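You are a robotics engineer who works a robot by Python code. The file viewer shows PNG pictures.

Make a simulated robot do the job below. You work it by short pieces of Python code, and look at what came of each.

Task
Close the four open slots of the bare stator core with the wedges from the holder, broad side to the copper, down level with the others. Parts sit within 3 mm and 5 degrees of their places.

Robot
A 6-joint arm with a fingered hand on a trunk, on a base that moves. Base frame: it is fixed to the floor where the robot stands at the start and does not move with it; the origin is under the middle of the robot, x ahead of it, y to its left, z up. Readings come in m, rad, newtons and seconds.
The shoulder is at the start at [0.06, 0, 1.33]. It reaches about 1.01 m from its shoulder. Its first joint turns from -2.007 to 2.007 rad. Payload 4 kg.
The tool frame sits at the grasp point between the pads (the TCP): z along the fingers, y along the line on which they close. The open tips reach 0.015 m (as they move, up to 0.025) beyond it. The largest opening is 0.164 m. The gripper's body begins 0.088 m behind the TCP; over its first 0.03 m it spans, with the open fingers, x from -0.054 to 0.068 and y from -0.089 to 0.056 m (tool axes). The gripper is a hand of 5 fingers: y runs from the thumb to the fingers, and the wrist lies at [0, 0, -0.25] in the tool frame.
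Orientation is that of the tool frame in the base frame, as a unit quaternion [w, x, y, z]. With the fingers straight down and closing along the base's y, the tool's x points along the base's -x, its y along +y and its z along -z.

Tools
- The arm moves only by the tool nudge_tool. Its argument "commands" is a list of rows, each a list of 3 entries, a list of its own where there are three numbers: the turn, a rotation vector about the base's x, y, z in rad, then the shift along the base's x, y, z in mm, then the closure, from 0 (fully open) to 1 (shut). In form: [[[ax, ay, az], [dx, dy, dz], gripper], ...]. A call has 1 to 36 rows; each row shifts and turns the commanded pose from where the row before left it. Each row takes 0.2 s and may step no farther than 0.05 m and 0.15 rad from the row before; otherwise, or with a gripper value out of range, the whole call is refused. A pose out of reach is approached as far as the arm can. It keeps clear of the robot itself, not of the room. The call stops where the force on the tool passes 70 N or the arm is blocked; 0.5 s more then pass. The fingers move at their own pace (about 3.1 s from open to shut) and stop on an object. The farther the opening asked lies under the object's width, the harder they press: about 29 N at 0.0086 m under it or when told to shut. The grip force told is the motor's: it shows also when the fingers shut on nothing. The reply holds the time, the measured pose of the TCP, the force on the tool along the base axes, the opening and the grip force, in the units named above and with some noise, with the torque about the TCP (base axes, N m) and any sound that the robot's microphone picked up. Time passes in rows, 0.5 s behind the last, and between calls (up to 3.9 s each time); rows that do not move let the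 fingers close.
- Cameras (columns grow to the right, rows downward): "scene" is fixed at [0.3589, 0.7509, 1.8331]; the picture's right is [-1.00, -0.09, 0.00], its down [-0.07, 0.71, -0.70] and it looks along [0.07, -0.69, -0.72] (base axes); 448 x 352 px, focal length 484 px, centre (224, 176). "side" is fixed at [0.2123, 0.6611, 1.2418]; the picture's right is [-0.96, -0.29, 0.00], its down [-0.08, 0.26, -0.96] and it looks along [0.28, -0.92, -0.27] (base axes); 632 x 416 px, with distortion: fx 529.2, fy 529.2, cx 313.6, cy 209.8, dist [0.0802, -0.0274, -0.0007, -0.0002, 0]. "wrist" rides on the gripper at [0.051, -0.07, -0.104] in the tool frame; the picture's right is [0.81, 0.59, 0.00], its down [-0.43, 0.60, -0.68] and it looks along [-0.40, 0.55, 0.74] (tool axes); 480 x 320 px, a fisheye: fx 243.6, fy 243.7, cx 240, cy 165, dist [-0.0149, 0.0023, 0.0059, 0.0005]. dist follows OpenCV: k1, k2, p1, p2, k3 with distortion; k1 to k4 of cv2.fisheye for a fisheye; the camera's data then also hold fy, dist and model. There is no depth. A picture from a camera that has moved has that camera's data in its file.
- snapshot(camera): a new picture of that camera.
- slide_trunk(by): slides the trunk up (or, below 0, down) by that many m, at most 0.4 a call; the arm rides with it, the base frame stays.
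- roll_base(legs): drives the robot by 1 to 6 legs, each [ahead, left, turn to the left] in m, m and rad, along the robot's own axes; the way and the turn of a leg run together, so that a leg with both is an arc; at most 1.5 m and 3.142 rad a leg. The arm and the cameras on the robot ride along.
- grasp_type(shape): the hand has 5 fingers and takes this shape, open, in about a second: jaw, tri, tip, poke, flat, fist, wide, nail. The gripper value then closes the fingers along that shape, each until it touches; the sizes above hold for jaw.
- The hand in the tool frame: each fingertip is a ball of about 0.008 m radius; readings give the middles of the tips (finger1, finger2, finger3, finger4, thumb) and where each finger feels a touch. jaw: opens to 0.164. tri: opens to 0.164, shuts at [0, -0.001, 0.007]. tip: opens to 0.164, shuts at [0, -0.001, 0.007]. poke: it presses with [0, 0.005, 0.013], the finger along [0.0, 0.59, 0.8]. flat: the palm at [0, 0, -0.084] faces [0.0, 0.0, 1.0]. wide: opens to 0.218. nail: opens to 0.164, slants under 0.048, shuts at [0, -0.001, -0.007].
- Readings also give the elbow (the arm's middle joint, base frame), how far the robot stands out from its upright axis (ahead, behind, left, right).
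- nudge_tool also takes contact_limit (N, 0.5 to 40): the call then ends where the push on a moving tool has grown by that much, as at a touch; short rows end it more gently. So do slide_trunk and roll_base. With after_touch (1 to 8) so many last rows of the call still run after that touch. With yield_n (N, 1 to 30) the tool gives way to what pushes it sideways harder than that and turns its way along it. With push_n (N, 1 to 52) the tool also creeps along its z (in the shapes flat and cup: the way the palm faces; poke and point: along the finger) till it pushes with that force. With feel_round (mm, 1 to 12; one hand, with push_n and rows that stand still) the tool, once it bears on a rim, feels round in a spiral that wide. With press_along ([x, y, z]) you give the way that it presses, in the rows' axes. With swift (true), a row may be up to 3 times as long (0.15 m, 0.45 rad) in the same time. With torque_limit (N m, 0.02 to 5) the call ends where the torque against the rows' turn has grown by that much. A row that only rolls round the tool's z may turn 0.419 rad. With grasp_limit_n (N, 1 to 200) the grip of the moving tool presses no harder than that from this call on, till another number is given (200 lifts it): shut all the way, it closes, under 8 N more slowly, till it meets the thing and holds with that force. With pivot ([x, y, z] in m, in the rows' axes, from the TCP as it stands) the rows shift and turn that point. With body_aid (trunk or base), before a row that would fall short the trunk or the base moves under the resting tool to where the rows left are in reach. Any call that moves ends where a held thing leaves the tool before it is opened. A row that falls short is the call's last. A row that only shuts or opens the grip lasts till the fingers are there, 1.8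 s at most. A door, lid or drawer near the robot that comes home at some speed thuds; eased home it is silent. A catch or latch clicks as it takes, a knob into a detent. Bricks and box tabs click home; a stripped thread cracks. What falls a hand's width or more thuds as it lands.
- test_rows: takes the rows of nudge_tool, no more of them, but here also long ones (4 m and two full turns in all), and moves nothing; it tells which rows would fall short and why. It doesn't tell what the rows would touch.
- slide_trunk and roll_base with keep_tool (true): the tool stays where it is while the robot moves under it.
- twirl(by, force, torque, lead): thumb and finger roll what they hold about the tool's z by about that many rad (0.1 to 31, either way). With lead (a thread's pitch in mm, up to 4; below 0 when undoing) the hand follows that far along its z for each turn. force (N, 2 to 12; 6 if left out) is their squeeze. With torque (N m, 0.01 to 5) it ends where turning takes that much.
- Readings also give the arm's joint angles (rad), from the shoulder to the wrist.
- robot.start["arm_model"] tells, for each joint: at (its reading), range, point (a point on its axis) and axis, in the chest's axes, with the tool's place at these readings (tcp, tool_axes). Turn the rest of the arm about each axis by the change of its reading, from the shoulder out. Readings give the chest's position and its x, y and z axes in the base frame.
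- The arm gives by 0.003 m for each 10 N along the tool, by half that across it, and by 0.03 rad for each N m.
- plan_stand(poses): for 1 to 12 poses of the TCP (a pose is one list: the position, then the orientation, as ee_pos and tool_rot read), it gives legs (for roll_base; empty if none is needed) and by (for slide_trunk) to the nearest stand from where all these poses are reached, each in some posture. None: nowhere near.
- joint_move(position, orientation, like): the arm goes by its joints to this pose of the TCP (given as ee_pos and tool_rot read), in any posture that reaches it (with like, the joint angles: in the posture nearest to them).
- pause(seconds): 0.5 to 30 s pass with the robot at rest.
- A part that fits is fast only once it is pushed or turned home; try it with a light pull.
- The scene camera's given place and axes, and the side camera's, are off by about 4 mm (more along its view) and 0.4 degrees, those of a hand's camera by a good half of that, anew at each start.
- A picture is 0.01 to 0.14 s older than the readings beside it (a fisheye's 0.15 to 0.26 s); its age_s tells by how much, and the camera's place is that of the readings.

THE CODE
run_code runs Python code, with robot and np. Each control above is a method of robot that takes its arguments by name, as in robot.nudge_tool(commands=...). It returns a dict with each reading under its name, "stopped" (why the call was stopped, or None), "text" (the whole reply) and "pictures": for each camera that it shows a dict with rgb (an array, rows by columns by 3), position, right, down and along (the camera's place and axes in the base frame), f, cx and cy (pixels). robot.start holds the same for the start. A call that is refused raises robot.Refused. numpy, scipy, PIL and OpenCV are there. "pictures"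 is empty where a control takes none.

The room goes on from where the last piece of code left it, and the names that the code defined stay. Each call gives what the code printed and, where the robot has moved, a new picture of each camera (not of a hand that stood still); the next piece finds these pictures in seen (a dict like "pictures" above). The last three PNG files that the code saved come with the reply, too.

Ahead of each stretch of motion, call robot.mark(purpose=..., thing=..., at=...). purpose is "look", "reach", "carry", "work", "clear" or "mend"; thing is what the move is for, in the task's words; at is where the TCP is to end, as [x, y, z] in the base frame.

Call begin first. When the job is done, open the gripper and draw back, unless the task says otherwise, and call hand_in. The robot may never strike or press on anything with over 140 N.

Request:
begin()

```text
The code runs in /workdir/runs/start0.
t: 0.0
ee_pos: [0.4304, -0.2548, 1.1309]
tool_rot: [-0.001, 0.0, 1.0, 0.0]
force: [0.6, 0.6, 0.0]
torque: [0.02, -0.02, 0.02]
grip_width: 0.164
grasp_force: 0.0
shape: jaw
fingertips: [[0.0856, -0.0279, 0.0071], [0.0534, 0.0735, 0.0073], [-0.0533, 0.0728, 0.0071], [-0.0848, -0.0282, 0.0073], [-0.0003, -0.09, 0.0072]]
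joint angles: [0.604, 0.314, 0.0, 2.084, 0.0, 0.744, -2.175]
elbow: [0.1806, -0.0822, 1.6519]
trunk travel left (down, up): [-0.858, 0.132]
robot x, y, heading: [-0.0023, -0.0014, 0.006]
stands out: [0.527, 0.308, 0.308, 0.353]
chest position: [0.0016, -0.0001, 1.3299]
chest axes: [[1.0, 0.0, -0.0009], [0.0, 1.0, 0.0001], [0.0009, -0.0001, 1.0]]
at 0 s; pictures: scene, wrist, side
```

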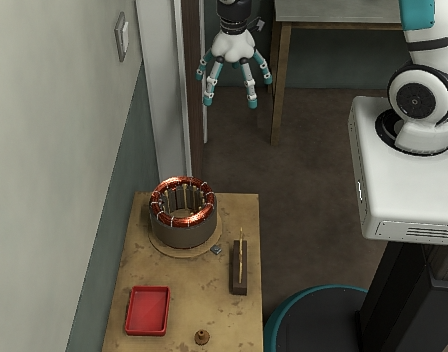

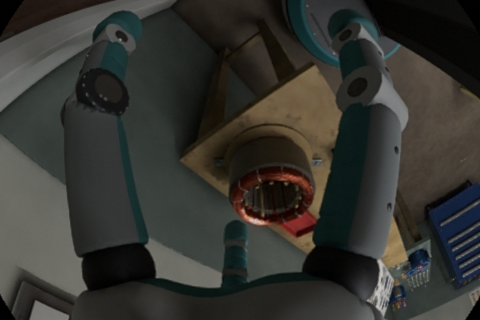

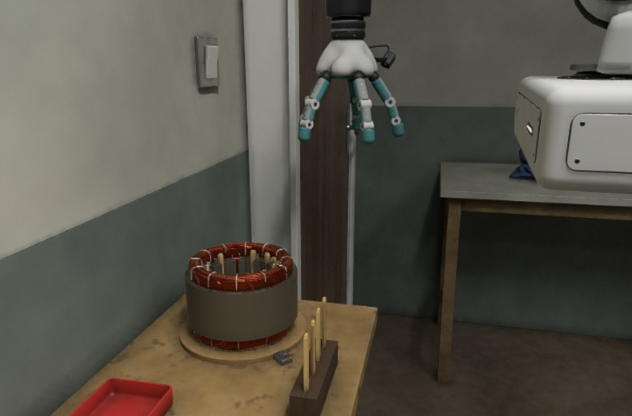

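```python
from PIL import Image
import cv2, os
print(os.getcwd())
S=robot.start
print(S.keys())
for k,v in S['pictures'].items():
    print(k,{a:b for a,b in v.items() if a!='rgb'})
print(S['arm_model'])
def crop(p,box,s,name):
    im=Image.fromarray(np.asarray(p['rgb'] if isinstance(p,dict) else p).astype(np.uint8)).crop(box)
    im=im.resize((im.width*s,im.height*s),Image.BICUBIC); im.save(name)
crop(S['pictures']['scene'],(130,160,270,310),7,'a.png')
crop(S['pictures']['side'],(170,225,360,416),6,'b.png')
crop(S['pictures']['wrist'],(200,110,340,250),7,'c.png')
```

```text
/workdir/runs/start0
dict_keys(['stopped', 'text', 't', 'ee_pos', 'tool_rot', 'force', 'torque', 'grip_width', 'grasp_force', 'shape', 'fingertips', 'joint angles', 'elbow', 'trunk travel left (down, up)', 'robot x, y, heading', 'stands out', 'chest position', 'chest axes', 'pictures', 'arm_model'])
scene {'position': array([0.3589, 0.7509, 1.8331]), 'right': array([-0.9955, -0.0949,  0.    ]), 'down': array([-0.0681,  0.714 , -0.6968]), 'along': array([ 0.0662, -0.6937, -0.7172]), 'f': 483.6, 'cx': 224.0, 'cy': 176.0, 'age_s': 0.03}
wrist {'position': array([ 0.38  , -0.3261,  1.2355]), 'right': array([-0.8096,  0.587 ,  0.0014]), 'down': array([0.4329, 0.5953, 0.6769]), 'along': array([ 0.3965,  0.5487, -0.736 ]), 'f': 243.6, 'cx': 240.0, 'cy': 165.0, 'fy': 243.7, 'dist': array([-0.0149,  0.0023,  0.0059,  0.0005]), 'model': 'fisheye', 'age_s': 0.191}
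side {'position': array([0.2123, 0.6611, 1.2418]), 'right': array([-0.9579, -0.2872,  0.    ]), 'down': array([-0.0767,  0.2559, -0.9637]), 'along': array([ 0.2768, -0.9231, -0.2672]), 'f': 529.2, 'cx': 313.6, 'cy': 209.8, 'fy': 529.2, 'dist': array([ 0.0802, -0.0274, -0.0007, -0.0002,  0.    ]), 'model': 'radial', 'age_s': 0.018}
{'at': [0.60371, 0.31451, 0.0, 2.08445, -0.00017, 0.74264, -2.17433], 'range': [[-1.95477, 1.95477], [-0.31416, 2.70526], [0.0, 0.0], [0.03491, 2.56563], [-2.86234, 2.86234], [-1.41372, 1.41372], [-3.00197, 3.00197]], 'point': [[0.0588, 0.0001, -0.0996], [0.0587, 0.0001, 0.0004], [0.0856, -0.0185, 0.1011], [0.1787, -0.0829, 0.3239], [0.2745, -0.1488, 0.2551], [0.4277, -0.2544, 0.0527], [0.4277, -0.2544, -0.0173]], 'axis': [[0.0009, -0.0001, -1.0], [0.5677, 0.8232, 0.0005], [0.0, 0.0, 0.0], [0.5677, 0.8232, 0.0005], [0.5574, -0.384, -0.7361], [0.5676, 0.8233, 0.0004], [0.0009, -0.0002, -1.0]], 'slides': [False, False, False, False, False, False, False], 'tcp': [0.4279, -0.2544, -0.1973], 'tool_axes': [[-1.0, 0.0, -0.0009], [0.0, 1.0, -0.0002], [0.0009, -0.0002, -1.0]]}
at 0 s; pictures: a.png, b.png, c.png
```

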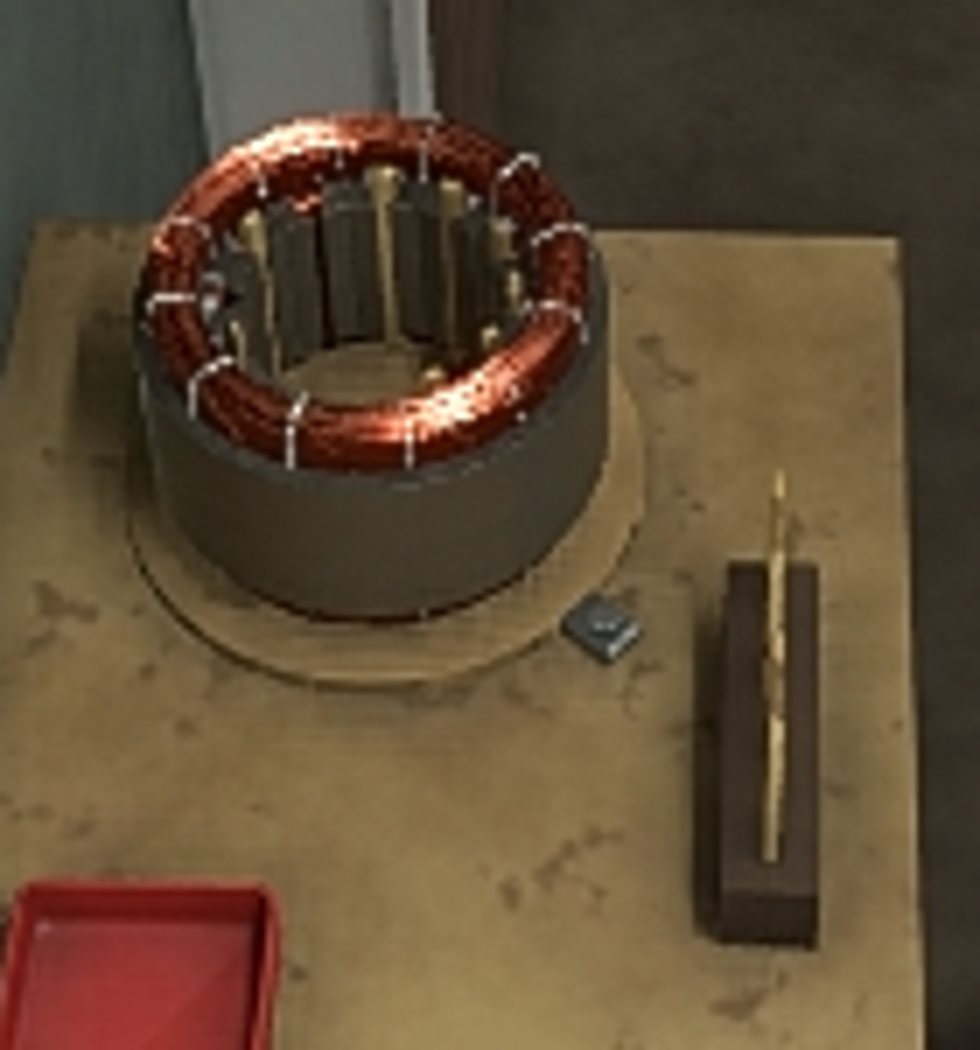

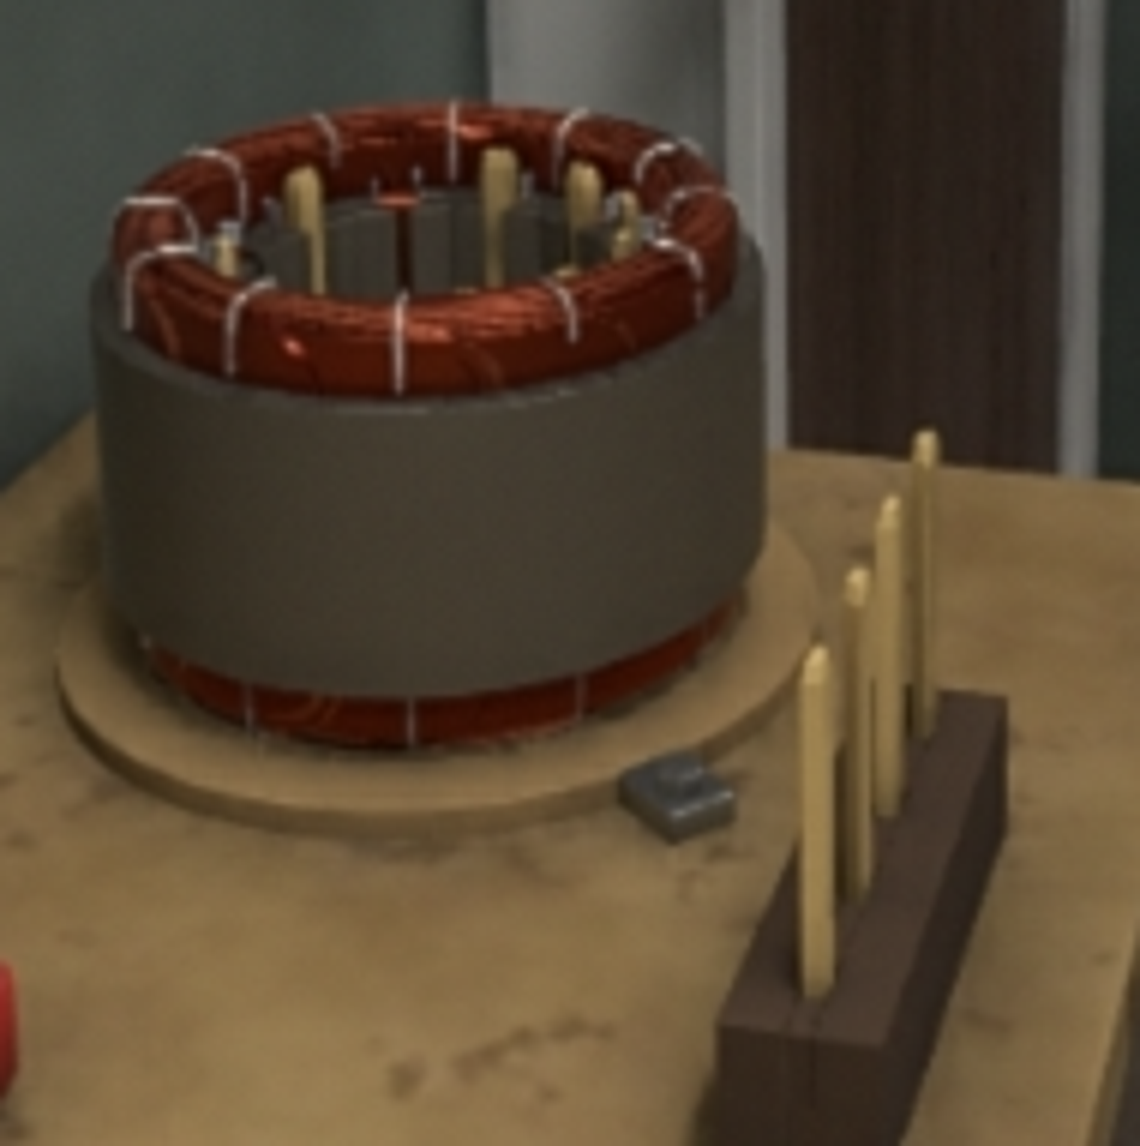

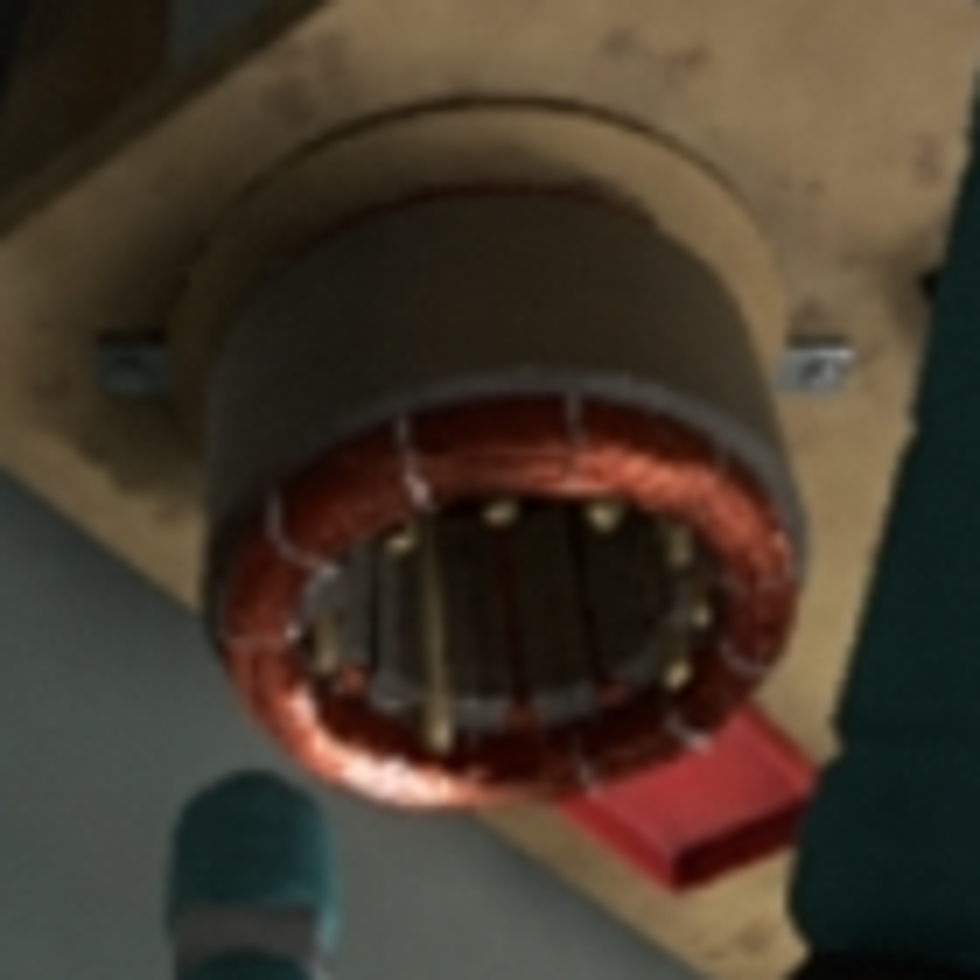

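```python
from scipy.spatial.transform import Rotation as Rot
from scipy.optimize import least_squares
def snap(cam,n=8):
    ims=[];
    for i in range(n):
        r=robot.snapshot(camera=cam); p=r['pictures'][cam]; ims.append(p['rgb'].astype(float))
    q=dict(p); q['rgb']=np.mean(ims,0); q['t']=r.get('t'); q['sd']=np.std(ims,0).mean()
    return q
def camR(p): 
    M=np.array([p['right'],p['down'],p['along']],float); U,_,V=np.linalg.svd(M); return U@V
def proj(p,X):
    X=np.atleast_2d(X); c=(X-p['position'])@camR(p).T
    fx=p['f'];fy=p.get('fy',fx); m=p.get('model')
    if m=='fisheye':
        r=np.hypot(c[:,0],c[:,1]); th=np.arctan2(r,c[:,2]); k=p['dist']
        td=th*(1+k[0]*th**2+k[1]*th**4+k[2]*th**6+k[3]*th**8)
        x=c[:,0]/np.maximum(r,1e-12)*td;y=c[:,1]/np.maximum(r,1e-12)*td
    else:
        x=c[:,0]/c[:,2];y=c[:,1]/c[:,2]
        if m=='radial':
            k1,k2,p1,p2,k3=p['dist'];r2=x*x+y*y;f=1+k1*r2+k2*r2**2+k3*r2**3
            x,y=x*f+2*p1*x*y+p2*(r2+2*x*x), y*f+p1*(r2+2*y*y)+2*p2*x*y
    return np.stack([fx*x+p['cx'],fy*y+p['cy']],1)
def ray(p,uv):
    fx=p['f'];fy=p.get('fy',fx); m=p.get('model')
    x=(uv[0]-p['cx'])/fx;y=(uv[1]-p['cy'])/fy
    if m=='fisheye':
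        td=np.hypot(x,y);th=td;k=p['dist']
        for i in range(30): th=td/(1+k[0]*th**2+k[1]*th**4+k[2]*th**6+k[3]*th**8)
        d=np.array([x/max(td,1e-9)*np.sin(th),y/max(td,1e-9)*np.sin(th),np.cos(th)])
    else:
        if m=='radial':
            k1,k2,p1,p2,k3=p['dist'];x0,y0=x,y
            for i in range(30):
                r2=x*x+y*y;f=1+k1*r2+k2*r2**2+k3*r2**3
                x,y=(x0-2*p1*x*y-p2*(r2+2*x*x))/f,(y0-p1*(r2+2*y*y)-2*p2*x*y)/f
        d=np.array([x,y,1.]);d/=np.linalg.norm(d)
    return camR(p).T@d
def onz(p,uv,z):
    d=ray(p,uv);return p['position']+d*(z-p['position'][2])/d[2]
def tri(obs):
    A=np.zeros((3,3));b=np.zeros(3)
    for p,uv in obs:
        d=ray(p,uv);M=np.eye(3)-np.outer(d,d);A+=M;b+=M@p['position']
    X=np.linalg.solve(A,b)
    return X,[np.round(proj(p,X)[0]-uv,1) for p,uv in obs]
def crop(p,box,s,name,gain=1,gam=1,pts=None,grid=0):
    from PIL import ImageDraw
    a=np.asarray(p['rgb'] if isinstance(p,dict) else p).astype(np.float32)
    a=a[box[1]:box[3],box[0]:box[2]]
    a=cv2.resize(a,None,fx=s,fy=s,interpolation=cv2.INTER_CUBIC)
    a=255*np.clip(a*gain/255,0,1)**gam
    im=Image.fromarray(a.astype(np.uint8)); d=ImageDraw.Draw(im)
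    if grid:
        for u in range((box[0]//grid+1)*grid,box[2],grid):
            x=(u-box[0])*s; d.line([x,0,x,8],fill='yellow'); d.text((x+2,8),str(u),fill='yellow')
        for v in range((box[1]//grid+1)*grid,box[3],grid):
            y=(v-box[1])*s; d.line([0,y,8,y],fill='yellow'); d.text((10,y-5),str(v),fill='yellow')
    if pts is not None:
        for u,v in pts:
            x=(u-box[0])*s;y=(v-box[1])*s; d.ellipse([x-1.5,y-1.5,x+1.5,y+1.5],fill='cyan')
    if name: im.save(name)
    return im
P0={c:snap(c,10) for c in ['scene','side','wrist']}
for c in P0: print(c,P0[c]['t'],P0[c]['sd'],P0[c]['position'])
crop(P0['scene'],(140,168,230,258),12,'a.png',gam=.75,grid=10)
crop(P0['side'],(180,235,305,310),9,'b.png',gam=.75,grid=10)
crop(P0['wrist'],(225,155,320,232),12,'c.png',gam=.65,grid=10)
```

```text
scene None 0.7065664655886827 [0.3589 0.7509 1.8331]
side None 0.7060132796299301 [0.2123 0.6611 1.2418]
wrist None 2.355604531406537 [ 0.38   -0.3261  1.2355]
at 0 s; pictures: a.png, b.png, c.png
```

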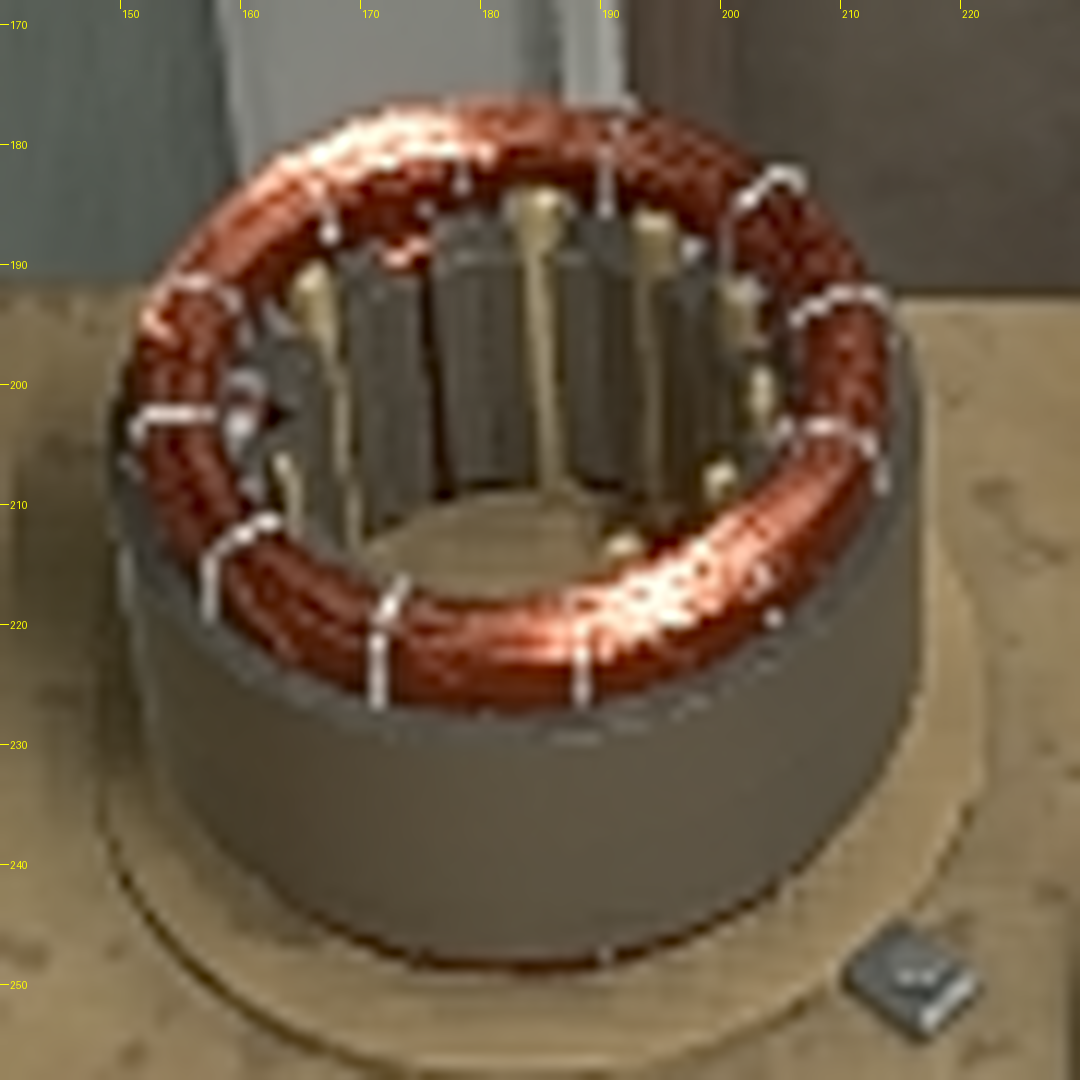

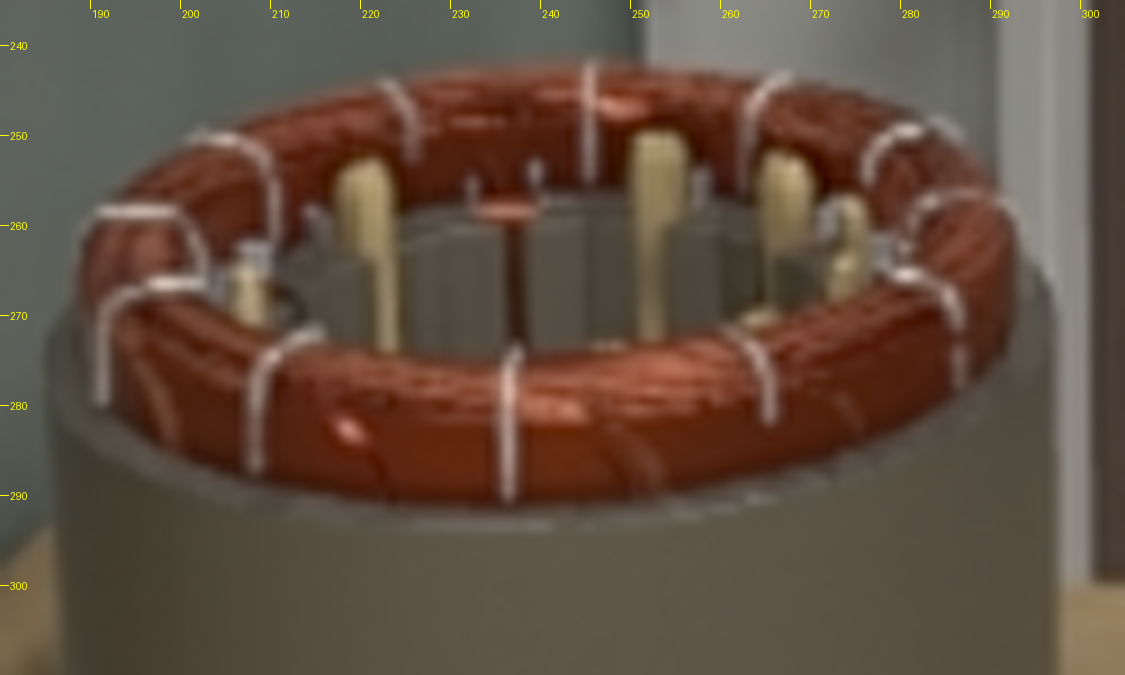

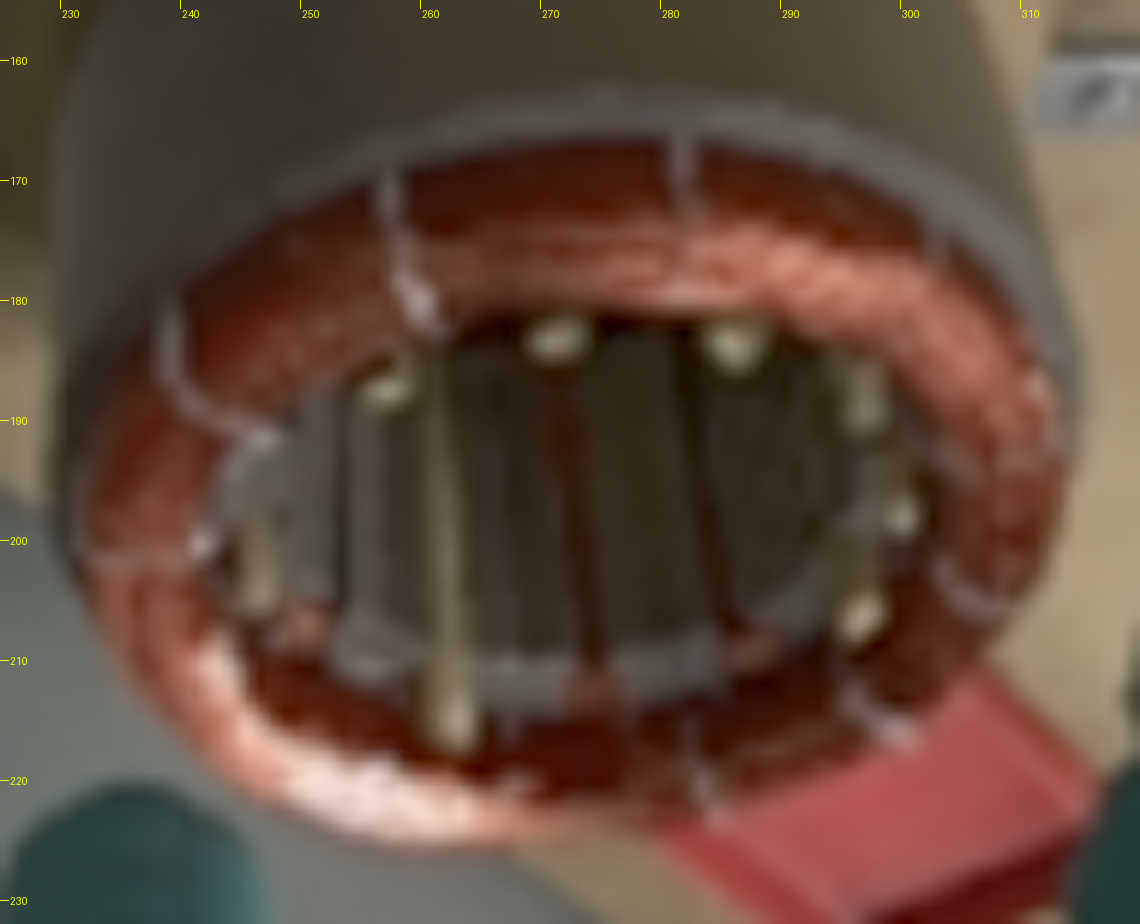

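```python
sc=dict(A=(166,190.7),B=(184.8,184.5),C=(194.5,186.3),D=(201.7,192),E=(203.5,199.3),F=(200,207.3),G=(192,213.3),H=(163.5,206.5))
sd=dict(A=(220.5,253),B=(253.2,250.2),C=(267,252.3),D=(274.7,257.3),E=(274,263.5),F=(264.3,270),G=(247.5,273.5),H=(207.7,264.7))
wr=dict(A=(246.5,204.5),B=(257,187.3),C=(271.5,183.3),D=(286,184),E=(297,189),F=(300,197.7),G=(296.7,206.3),H=(262.7,215.5))
T={}
for k in sc:
    X,e=tri([(P0['scene'],sc[k]),(P0['side'],sd[k]),(P0['wrist'],wr[k])]);T[k]=X
    X2,e2=tri([(P0['scene'],sc[k]),(P0['side'],sd[k])])
    print(k,X.round(4),e,X2.round(4),e2)
idx=dict(A=0,B=2,C=3,D=4,E=5,F=6,G=7,H=10)
def f(x): return np.concatenate([[x[0]+x[2]*np.cos(x[3]-idx[k]*np.pi/6)-T[k][0],x[1]+x[2]*np.sin(x[3]-idx[k]*np.pi/6)-T[k][1]] for k in T])
r=least_squares(f,[.55,-.08,.055,-.7]);print(r.x,np.degrees(r.x[3]),r.fun.round(4))
crop(P0['scene'],(220,220,260,300),14,'a.png',gam=.75,grid=10)
crop(P0['side'],(285,290,345,416),9,'b.png',gam=.75,grid=10)
```

```text
A [ 0.5747 -0.0343  0.9588] [array([ 0.8, -0.9]), array([-2.6,  0.3]), array([ 0.8, -0.8])] [ 0.5739 -0.0345  0.958 ] [array([ 1.2, -0.7]), array([-2. ,  0.7])]
B [ 0.5328 -0.0614  0.9578] [array([ 0.6, -1.2]), array([-3. ,  0.5]), array([ 1.5, -1.2])] [ 0.5307 -0.0594  0.9583] [array([ 1.3, -0.7]), array([-2.3,  0.8])]
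C [ 0.5075 -0.0562  0.9588] [array([ 0.7, -1.1]), array([-3. ,  0.5]), array([ 1.4, -1.1])] [ 0.5057 -0.0548  0.959 ] [array([ 1.3, -0.7]), array([-2.3,  0.8])]
D [ 0.4882 -0.0393  0.9585] [array([ 0.4, -1.1]), array([-2.9,  0.6]), array([ 1.7, -1.2])] [ 0.4858 -0.0368  0.9596] [array([ 1.2, -0.6]), array([-2.1,  0.7])]
E [ 0.4799 -0.0156  0.9583] [array([ 0.7, -0.9]), array([-2.8,  0.6]), array([ 1. , -0.7])] [ 0.4785 -0.0144  0.9588] [array([ 1.3, -0.6]), array([-2.2,  0.7])]
F [0.4854 0.0098 0.9578] [array([ 0.6, -1. ]), array([-3.2,  0.4]), array([ 1.3, -1. ])] [0.4838 0.0104 0.9576] [array([ 1.3, -0.7]), array([-2.3,  0.8])]
G [0.502  0.0296 0.9579] [array([ 0.5, -1.1]), array([-2.9,  0.7]), array([ 1.2, -0.8])] [0.5001 0.0314 0.9587] [array([ 1.2, -0.7]), array([-2.2,  0.8])]
H [0.571  0.0151 0.9578] [array([ 1.2, -1.1]), array([-3. ,  0.8]), array([ 0.5, -0.4])] [0.5704 0.0154 0.9576] [array([ 1.4, -0.9]), array([-2.7,  1. ])]
[ 0.52970105 -0.01207458  0.04967248 -0.4611326 ] -26.42095202502664 [-0.0005  0.0001  0.     -0.0003  0.0001 -0.0004  0.0001 -0.0002  0.0002
  0.0005 -0.0002  0.0003  0.0002 -0.0003  0.0001  0.0003]
at 0 s; pictures: a.png, b.png
```

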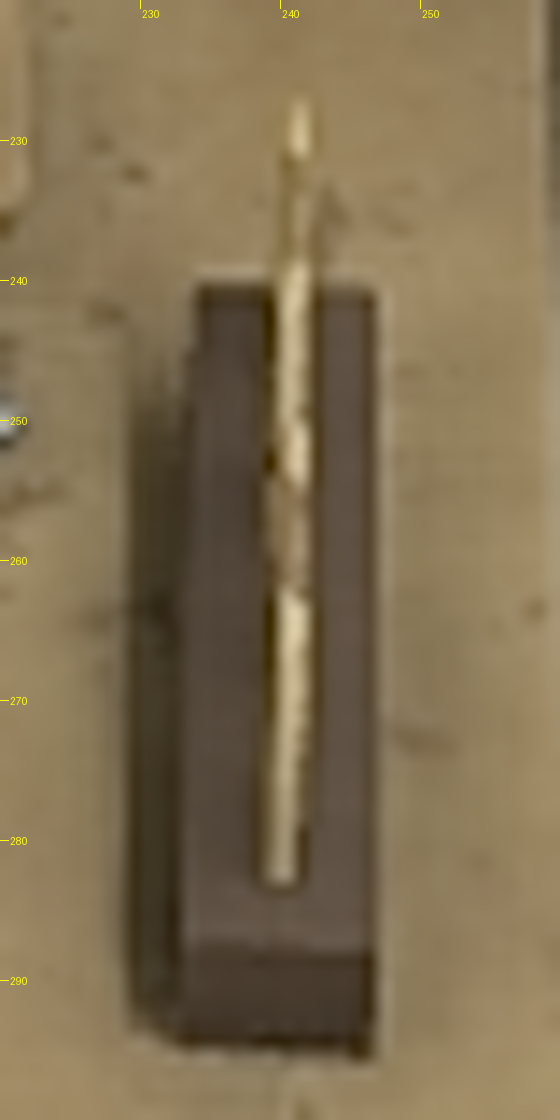

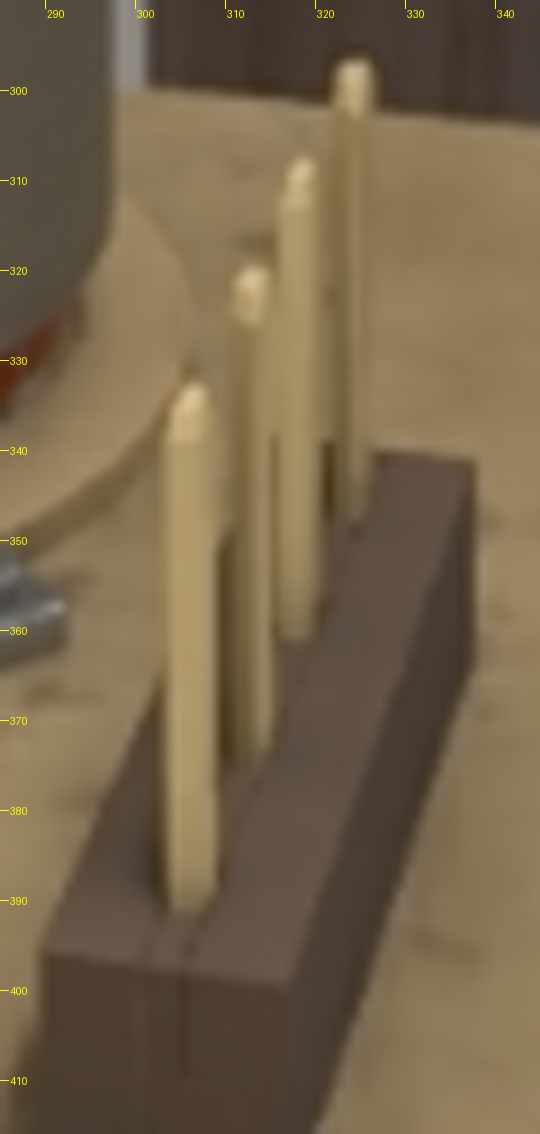

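```python
a,b,c=P0['scene'],P0['side'],P0['wrist']
for n,u,v in [('w4',(241.3,228.5),(324.2,297.5)),('w3',(241.2,239.7),(318.3,308.5)),('w2',(241,251.2),(312.9,320.3)),('w1',(241,263.3),(306,333.5)),
 ('w1b',(240,282.8),(306,390.5)),('c1',(232.8,287.3),(289.3,395.5)),('c2',(246.6,288),(317,399.5)),('c3',(246.8,240.7),(337.6,341.3)),('tab',(258.3,194),(377.5,307.5)),('bolt',(216.4,249.2),(283.3,353))]:
    X,e=tri([(a,u),(b,v)]);print(n,X.round(4),e)
# core top
for n,o in [('o1',[(a,(174,189)),(b,(236.3,258.3)),])]:
    X,e=tri(o);print(n,X.round(4),e)
for z in [.945,.95,.955]:
    print(z,onz(c,(274.5,212),z).round(4),onz(c,(287.5,208),z).round(4),onz(c,(250,207),z).round(4))
crop(P0['wrist'],(0,0,480,320),3,'c.png',gam=.65,grid=20)
crop(P0['side'],(280,0,440,160),6,'b.png',gam=.8,grid=10)
```

```text
w4 [0.3818 0.0596 0.9509] [array([ 1.3, -0.6]), array([-2.5,  0.7])]
w3 [0.3801 0.0915 0.9507] [array([ 1.2, -0.5]), array([-2.3,  0.7])]
w2 [0.378  0.1223 0.9503] [array([ 1.4, -0.6]), array([-2.7,  0.9])]
w1 [0.3761 0.1541 0.9503] [array([ 1.2, -0.6]), array([-2.6,  0.9])]
w1b [0.3755 0.1598 0.8819] [array([ 1.5, -0.8]), array([-3.3,  1.2])]
c1 [0.391  0.172  0.8806] [array([ 1.4, -0.8]), array([-3.2,  1.3])]
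c2 [0.3595 0.1711 0.8812] [array([ 1.7, -0.9]), array([-3.6,  1.3])]
c3 [0.3679 0.0411 0.8811] [array([ 1.2, -0.5]), array([-2.3,  0.7])]
tab [ 0.3463 -0.1453  0.8467] [array([ 1.2, -0.4]), array([-2.1,  0.5])]
bolt [0.4402 0.0574 0.8602] [array([ 1.4, -0.8]), array([-2.8,  1.1])]
o1 [ 0.5583 -0.0556  0.9432] [array([ 1.3, -0.7]), array([-2.3,  0.8])]
0.945 [0.5558 0.0358 0.945 ] [0.5282 0.0403 0.945 ] [ 0.586 -0.008  0.945]
0.95 [0.5528 0.0295 0.95  ] [0.5257 0.034  0.95  ] [ 0.5825 -0.0135  0.95  ]
0.955 [0.5498 0.0233 0.955 ] [0.5231 0.0277 0.955 ] [ 0.5789 -0.0189  0.955 ]
at 0 s; pictures: c.png, b.png
```

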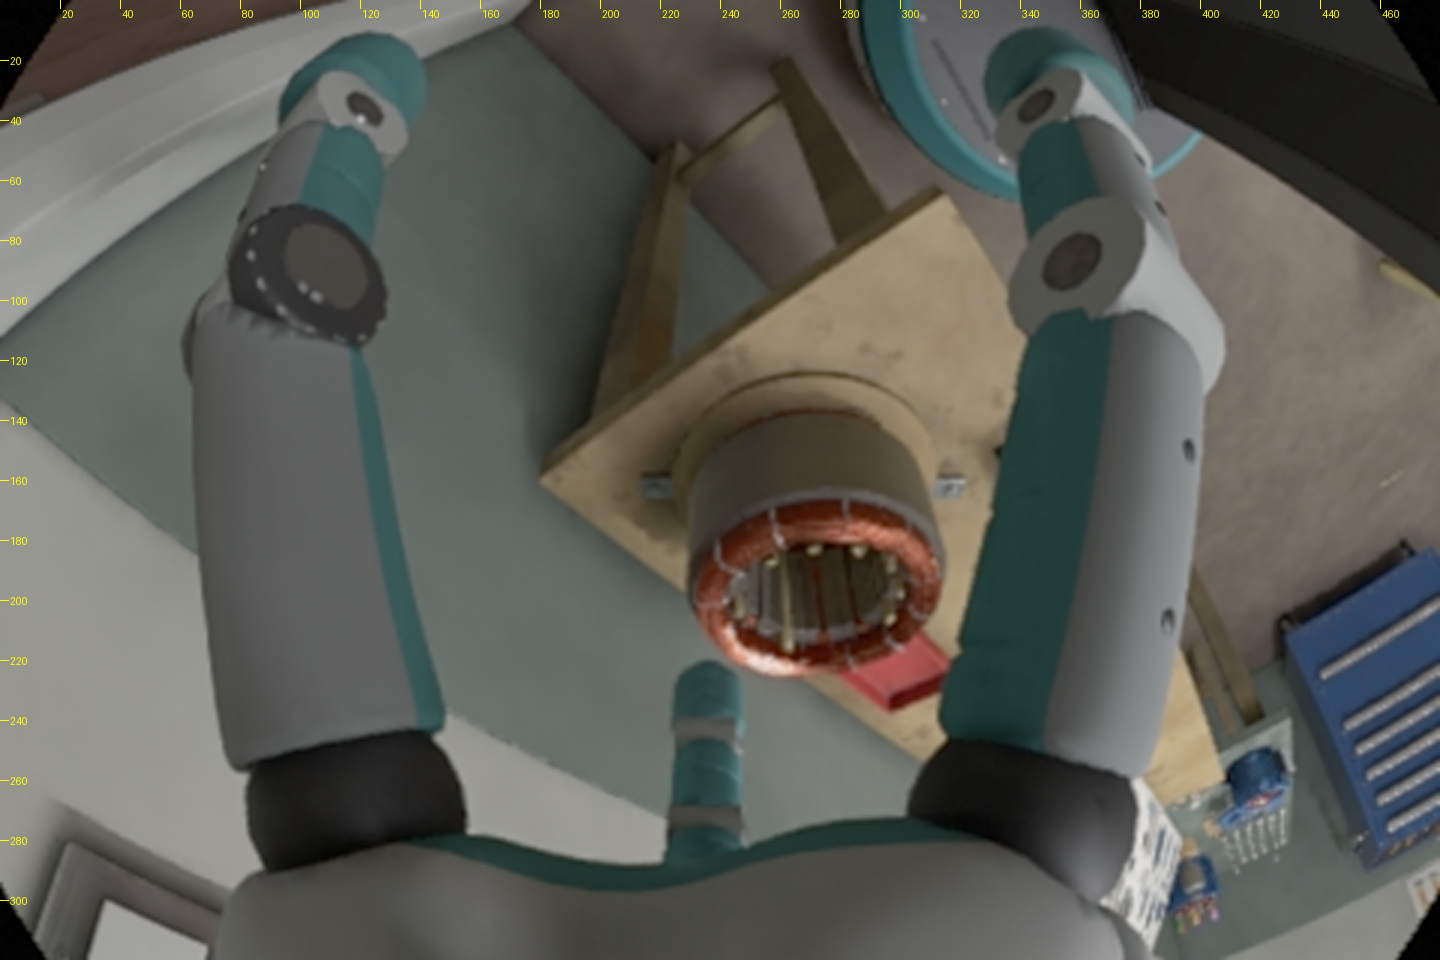

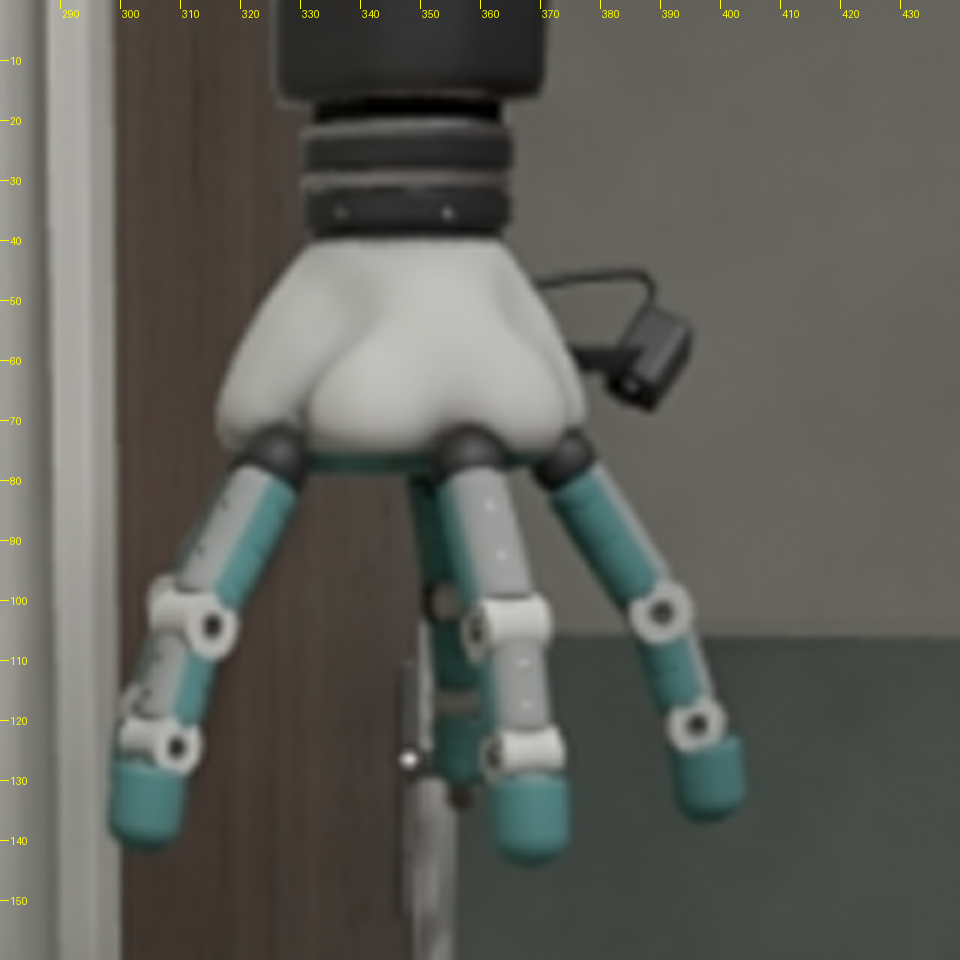

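```python
robot.mark(purpose="reach",thing="wedge in the holder",at=[0.378,0.154,0.95])
r=robot.grasp_type(shape="tip");print(r['text'])
def Rq(q): return Rot.from_quat([q[1],q[2],q[3],q[0]])
def Ryaw(deg):
    a=np.radians(deg);y=np.array([np.cos(a),np.sin(a),0]);z=np.array([0,0,-1.]);return Rot.from_matrix(np.stack([np.cross(y,z),y,z],1))
def yawof(R): 
    y=R.as_matrix()[:,1];return np.degrees(np.arctan2(y[1],y[0]))
last=r
print(robot.snapshot(camera='wrist')['text'])
```

```text
t: 0.9
ee_pos: [0.4305, -0.255, 1.1312]
tool_rot: [-0.001, 0.0, 1.0, 0.0]
force: [0.1, -0.3, 0.9]
torque: [-0.01, -0.01, -0.02]
grip_width: 0.164
grasp_force: 0.1
shape: tip
fingertips: [[0.11, -0.0359, -0.0087], [0.0534, 0.0735, 0.0073], [-0.0533, 0.0728, 0.0071], [-0.1098, -0.0355, -0.0095], [-0.0003, -0.09, 0.0072]]
joint angles: [0.604, 0.314, 0.0, 2.084, -0.002, 0.745, -2.173]
elbow: [0.1806, -0.0822, 1.6519]
trunk travel left (down, up): [-0.858, 0.132]
robot x, y, heading: [-0.0023, -0.0014, 0.006]
stands out: [0.554, 0.308, 0.308, 0.354]
chest position: [0.0016, -0.0001, 1.3299]
chest axes: [[1.0, 0.0, -0.001], [0.0, 1.0, 0.0001], [0.001, -0.0001, 1.0]]
taken
at 1 s; pictures: scene, wrist, side
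```

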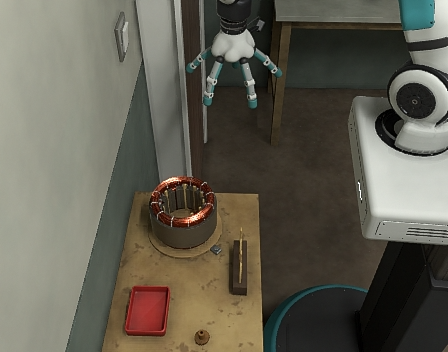

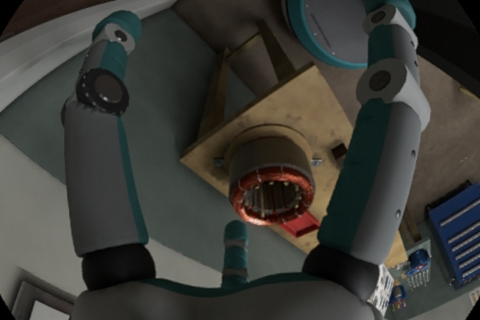

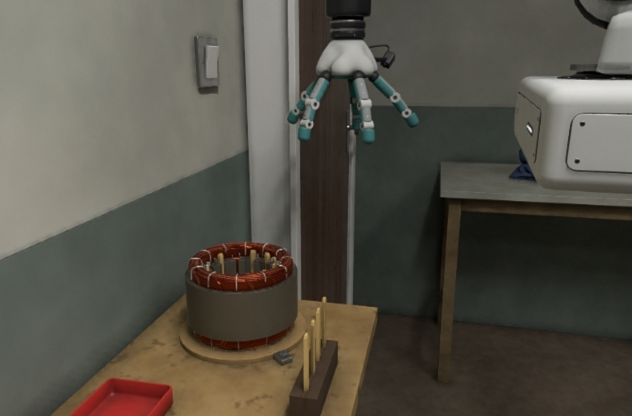

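```python
X,e=tri([(a,(127,37)),(b,(212,62))]);print('switch',X,e)
LOG=[]
def rows_to(p0,R0,p1,R1,g0,g1,vmax=0.04,wmax=0.13,n=None,ease=True):
    dp=np.array(p1)-np.array(p0);rv=(R1*R0.inv()).as_rotvec()
    k=1.5 if ease else 1
    if n is None: n=max(1,int(np.ceil(k*max(np.linalg.norm(dp)/vmax,np.linalg.norm(rv)/wmax))))
    s=np.linspace(0,1,n+1); 
    if ease: s=3*s**2-2*s**3
    return [[(rv*d).tolist(),(dp*d*1000).tolist(),float(g1)] for d in np.diff(s)]
def show(r):
    for l in r['text'].split('\n'):
        if not l.startswith(('elbow','trunk travel','stands out','chest','robot x','shape')): print(l)
    if r['stopped']: print('STOPPED',r['stopped'])
cmdP=np.array([0.4304,-0.255,1.131]);cmdR=Ryaw(90);G=0.
def run(rows,**kw):
    global cmdP,cmdR,last,G
    r=robot.nudge_tool(commands=rows,**kw)
    for w in rows:
        cmdP=cmdP+np.array(w[1])/1000;cmdR=Rot.from_rotvec(w[0])*cmdR
    G=rows[-1][2];last=r;LOG.append(r);show(r)
    print('cmd',cmdP.round(4),'yaw cmd/meas',round(yawof(cmdR),2),round(yawof(Rq(r['tool_rot'])),2))
    return r
robot.mark(purpose="reach",thing="wedge in the holder",at=[0.41,-0.02,1.07])
rows=rows_to(cmdP,cmdR,[0.41,-0.02,1.07],Ryaw(25),0,0.8)
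print(len(rows),robot.test_rows(commands=rows)['text'])
r=run(rows)
P1={c:snap(c,10) for c in ['scene','side','wrist']}
crop(P1['wrist'],(0,0,480,320),3,'c.png',gam=.65,grid=20)
```

```text
switch [ 0.68464276 -0.25891157  1.24077943] [array([ 0.7, -0.3]), array([-1. ,  0.3])]
14 every row is in reach
fingertips at the last pose, as now bent (base frame): [[0.329, 0.065, 1.079], [0.452, 0.059, 1.063], [0.497, -0.037, 1.063], [0.422, -0.135, 1.079], [0.327, -0.058, 1.063]]
t: 4.8
ee_pos: [0.4084, -0.0194, 1.0706]
tool_rot: [0.002, 0.536, 0.844, -0.002]
force: [0.1, 0.6, 0.0]
torque: [-0.02, 0.02, -0.01]
grip_width: 0.0337
grasp_force: 0.0
fingertips: [[0.1107, -0.0355, -0.0084], [0.0137, 0.0207, 0.0061], [-0.0144, 0.0195, 0.0058], [-0.1111, -0.0359, -0.0087], [0.0007, -0.0248, 0.0062]]
joint angles: [0.056, 0.25, 0.0, 2.409, -0.007, 0.482, -0.489]
joints allow a turn about the tool's z of: [3.491, -2.443]
cmd [ 0.41 -0.02  1.07] yaw cmd/meas 25.0 25.16
at 5 s; pictures: scene, wrist, side, c.png
```

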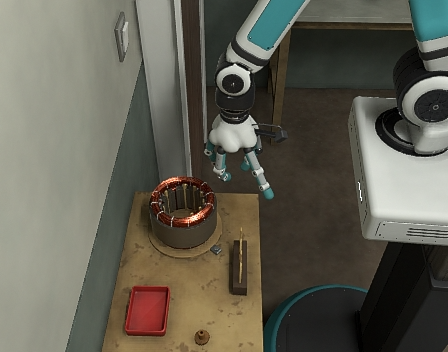

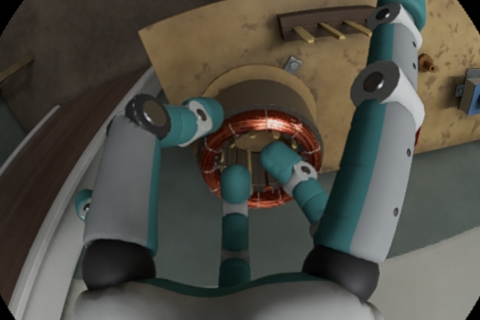

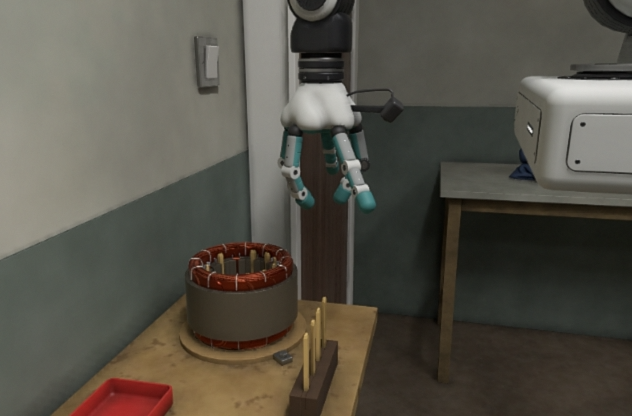

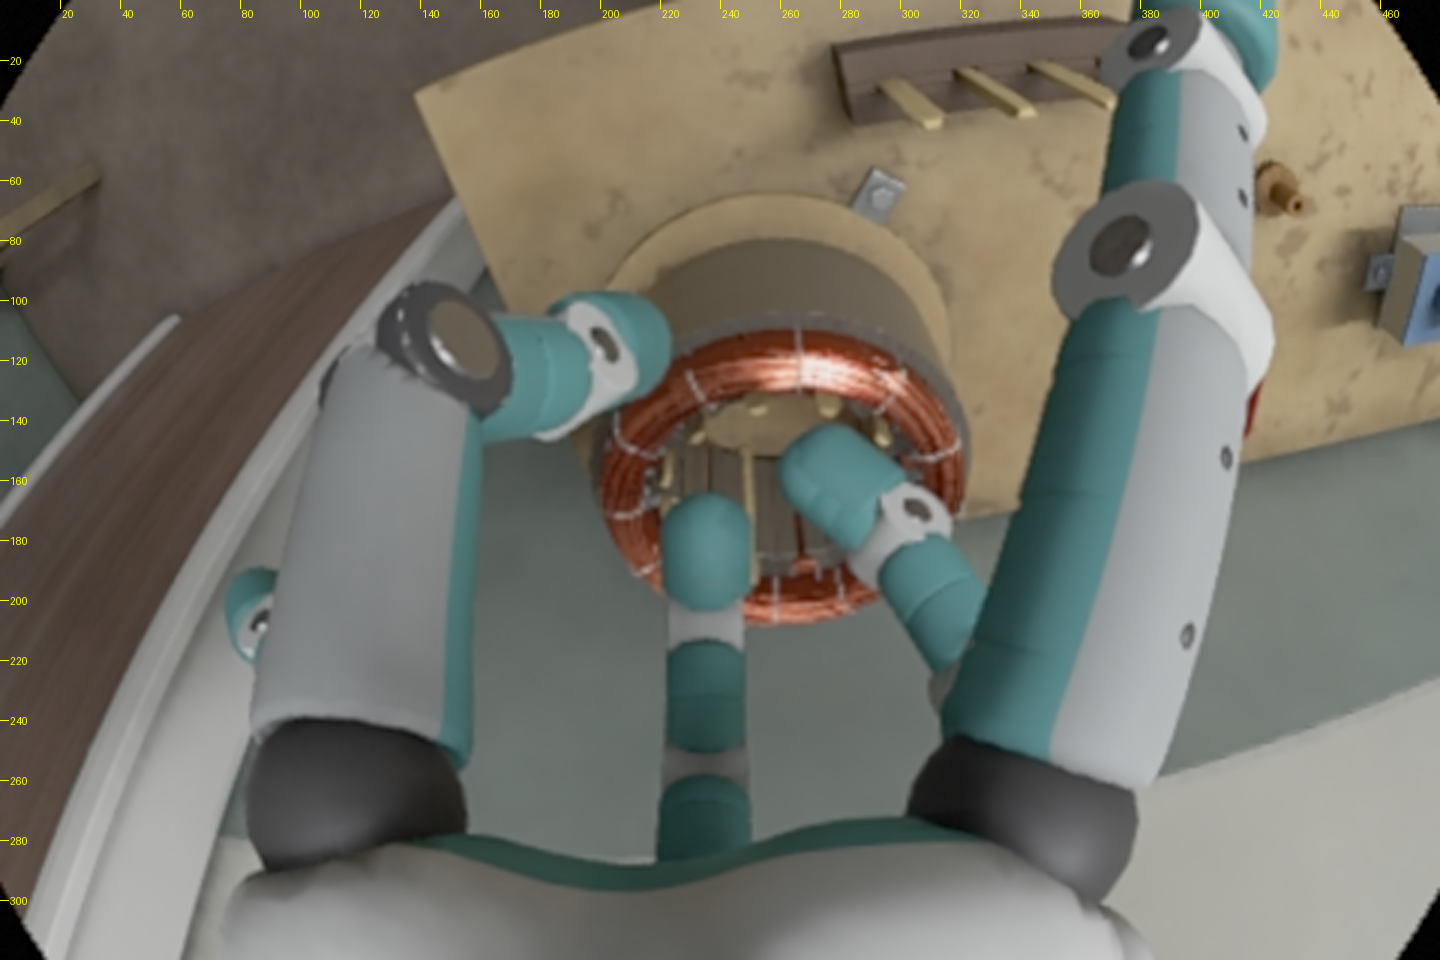

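```python
w=P1['wrist']
crop(w,(280,5,380,55),12,'a.png',gam=.9,grid=10)
crop(w,(200,110,325,215),9,'b.png',gam=.75,grid=10)
print(proj(w,[[0.3818,0.0596,0.9509],[0.3801,0.0915,0.9507],[0.378,0.1223,0.9503]]))
print({k:proj(w,T[k]).round(1) for k in T})
crop(P1['side'],(270,70,410,220),7,'c.png',gam=.8,grid=10)
```

```text
[[318.91727834  37.66899187]
 [349.80077718  34.4879897 ]
 [377.03606399  32.25291331]]
{'A': array([[252.6, 193.7]]), 'B': array([[226.4, 174.4]]), 'C': array([[225.8, 159.6]]), 'D': array([[236.5, 144.7]]), 'E': array([[256.2, 135.6]]), 'F': array([[279.5, 136.1]]), 'G': array([[297.6, 145.3]]), 'H': array([[288.3, 186.6]])}
at 5 s; pictures: a.png, b.png, c.png
```

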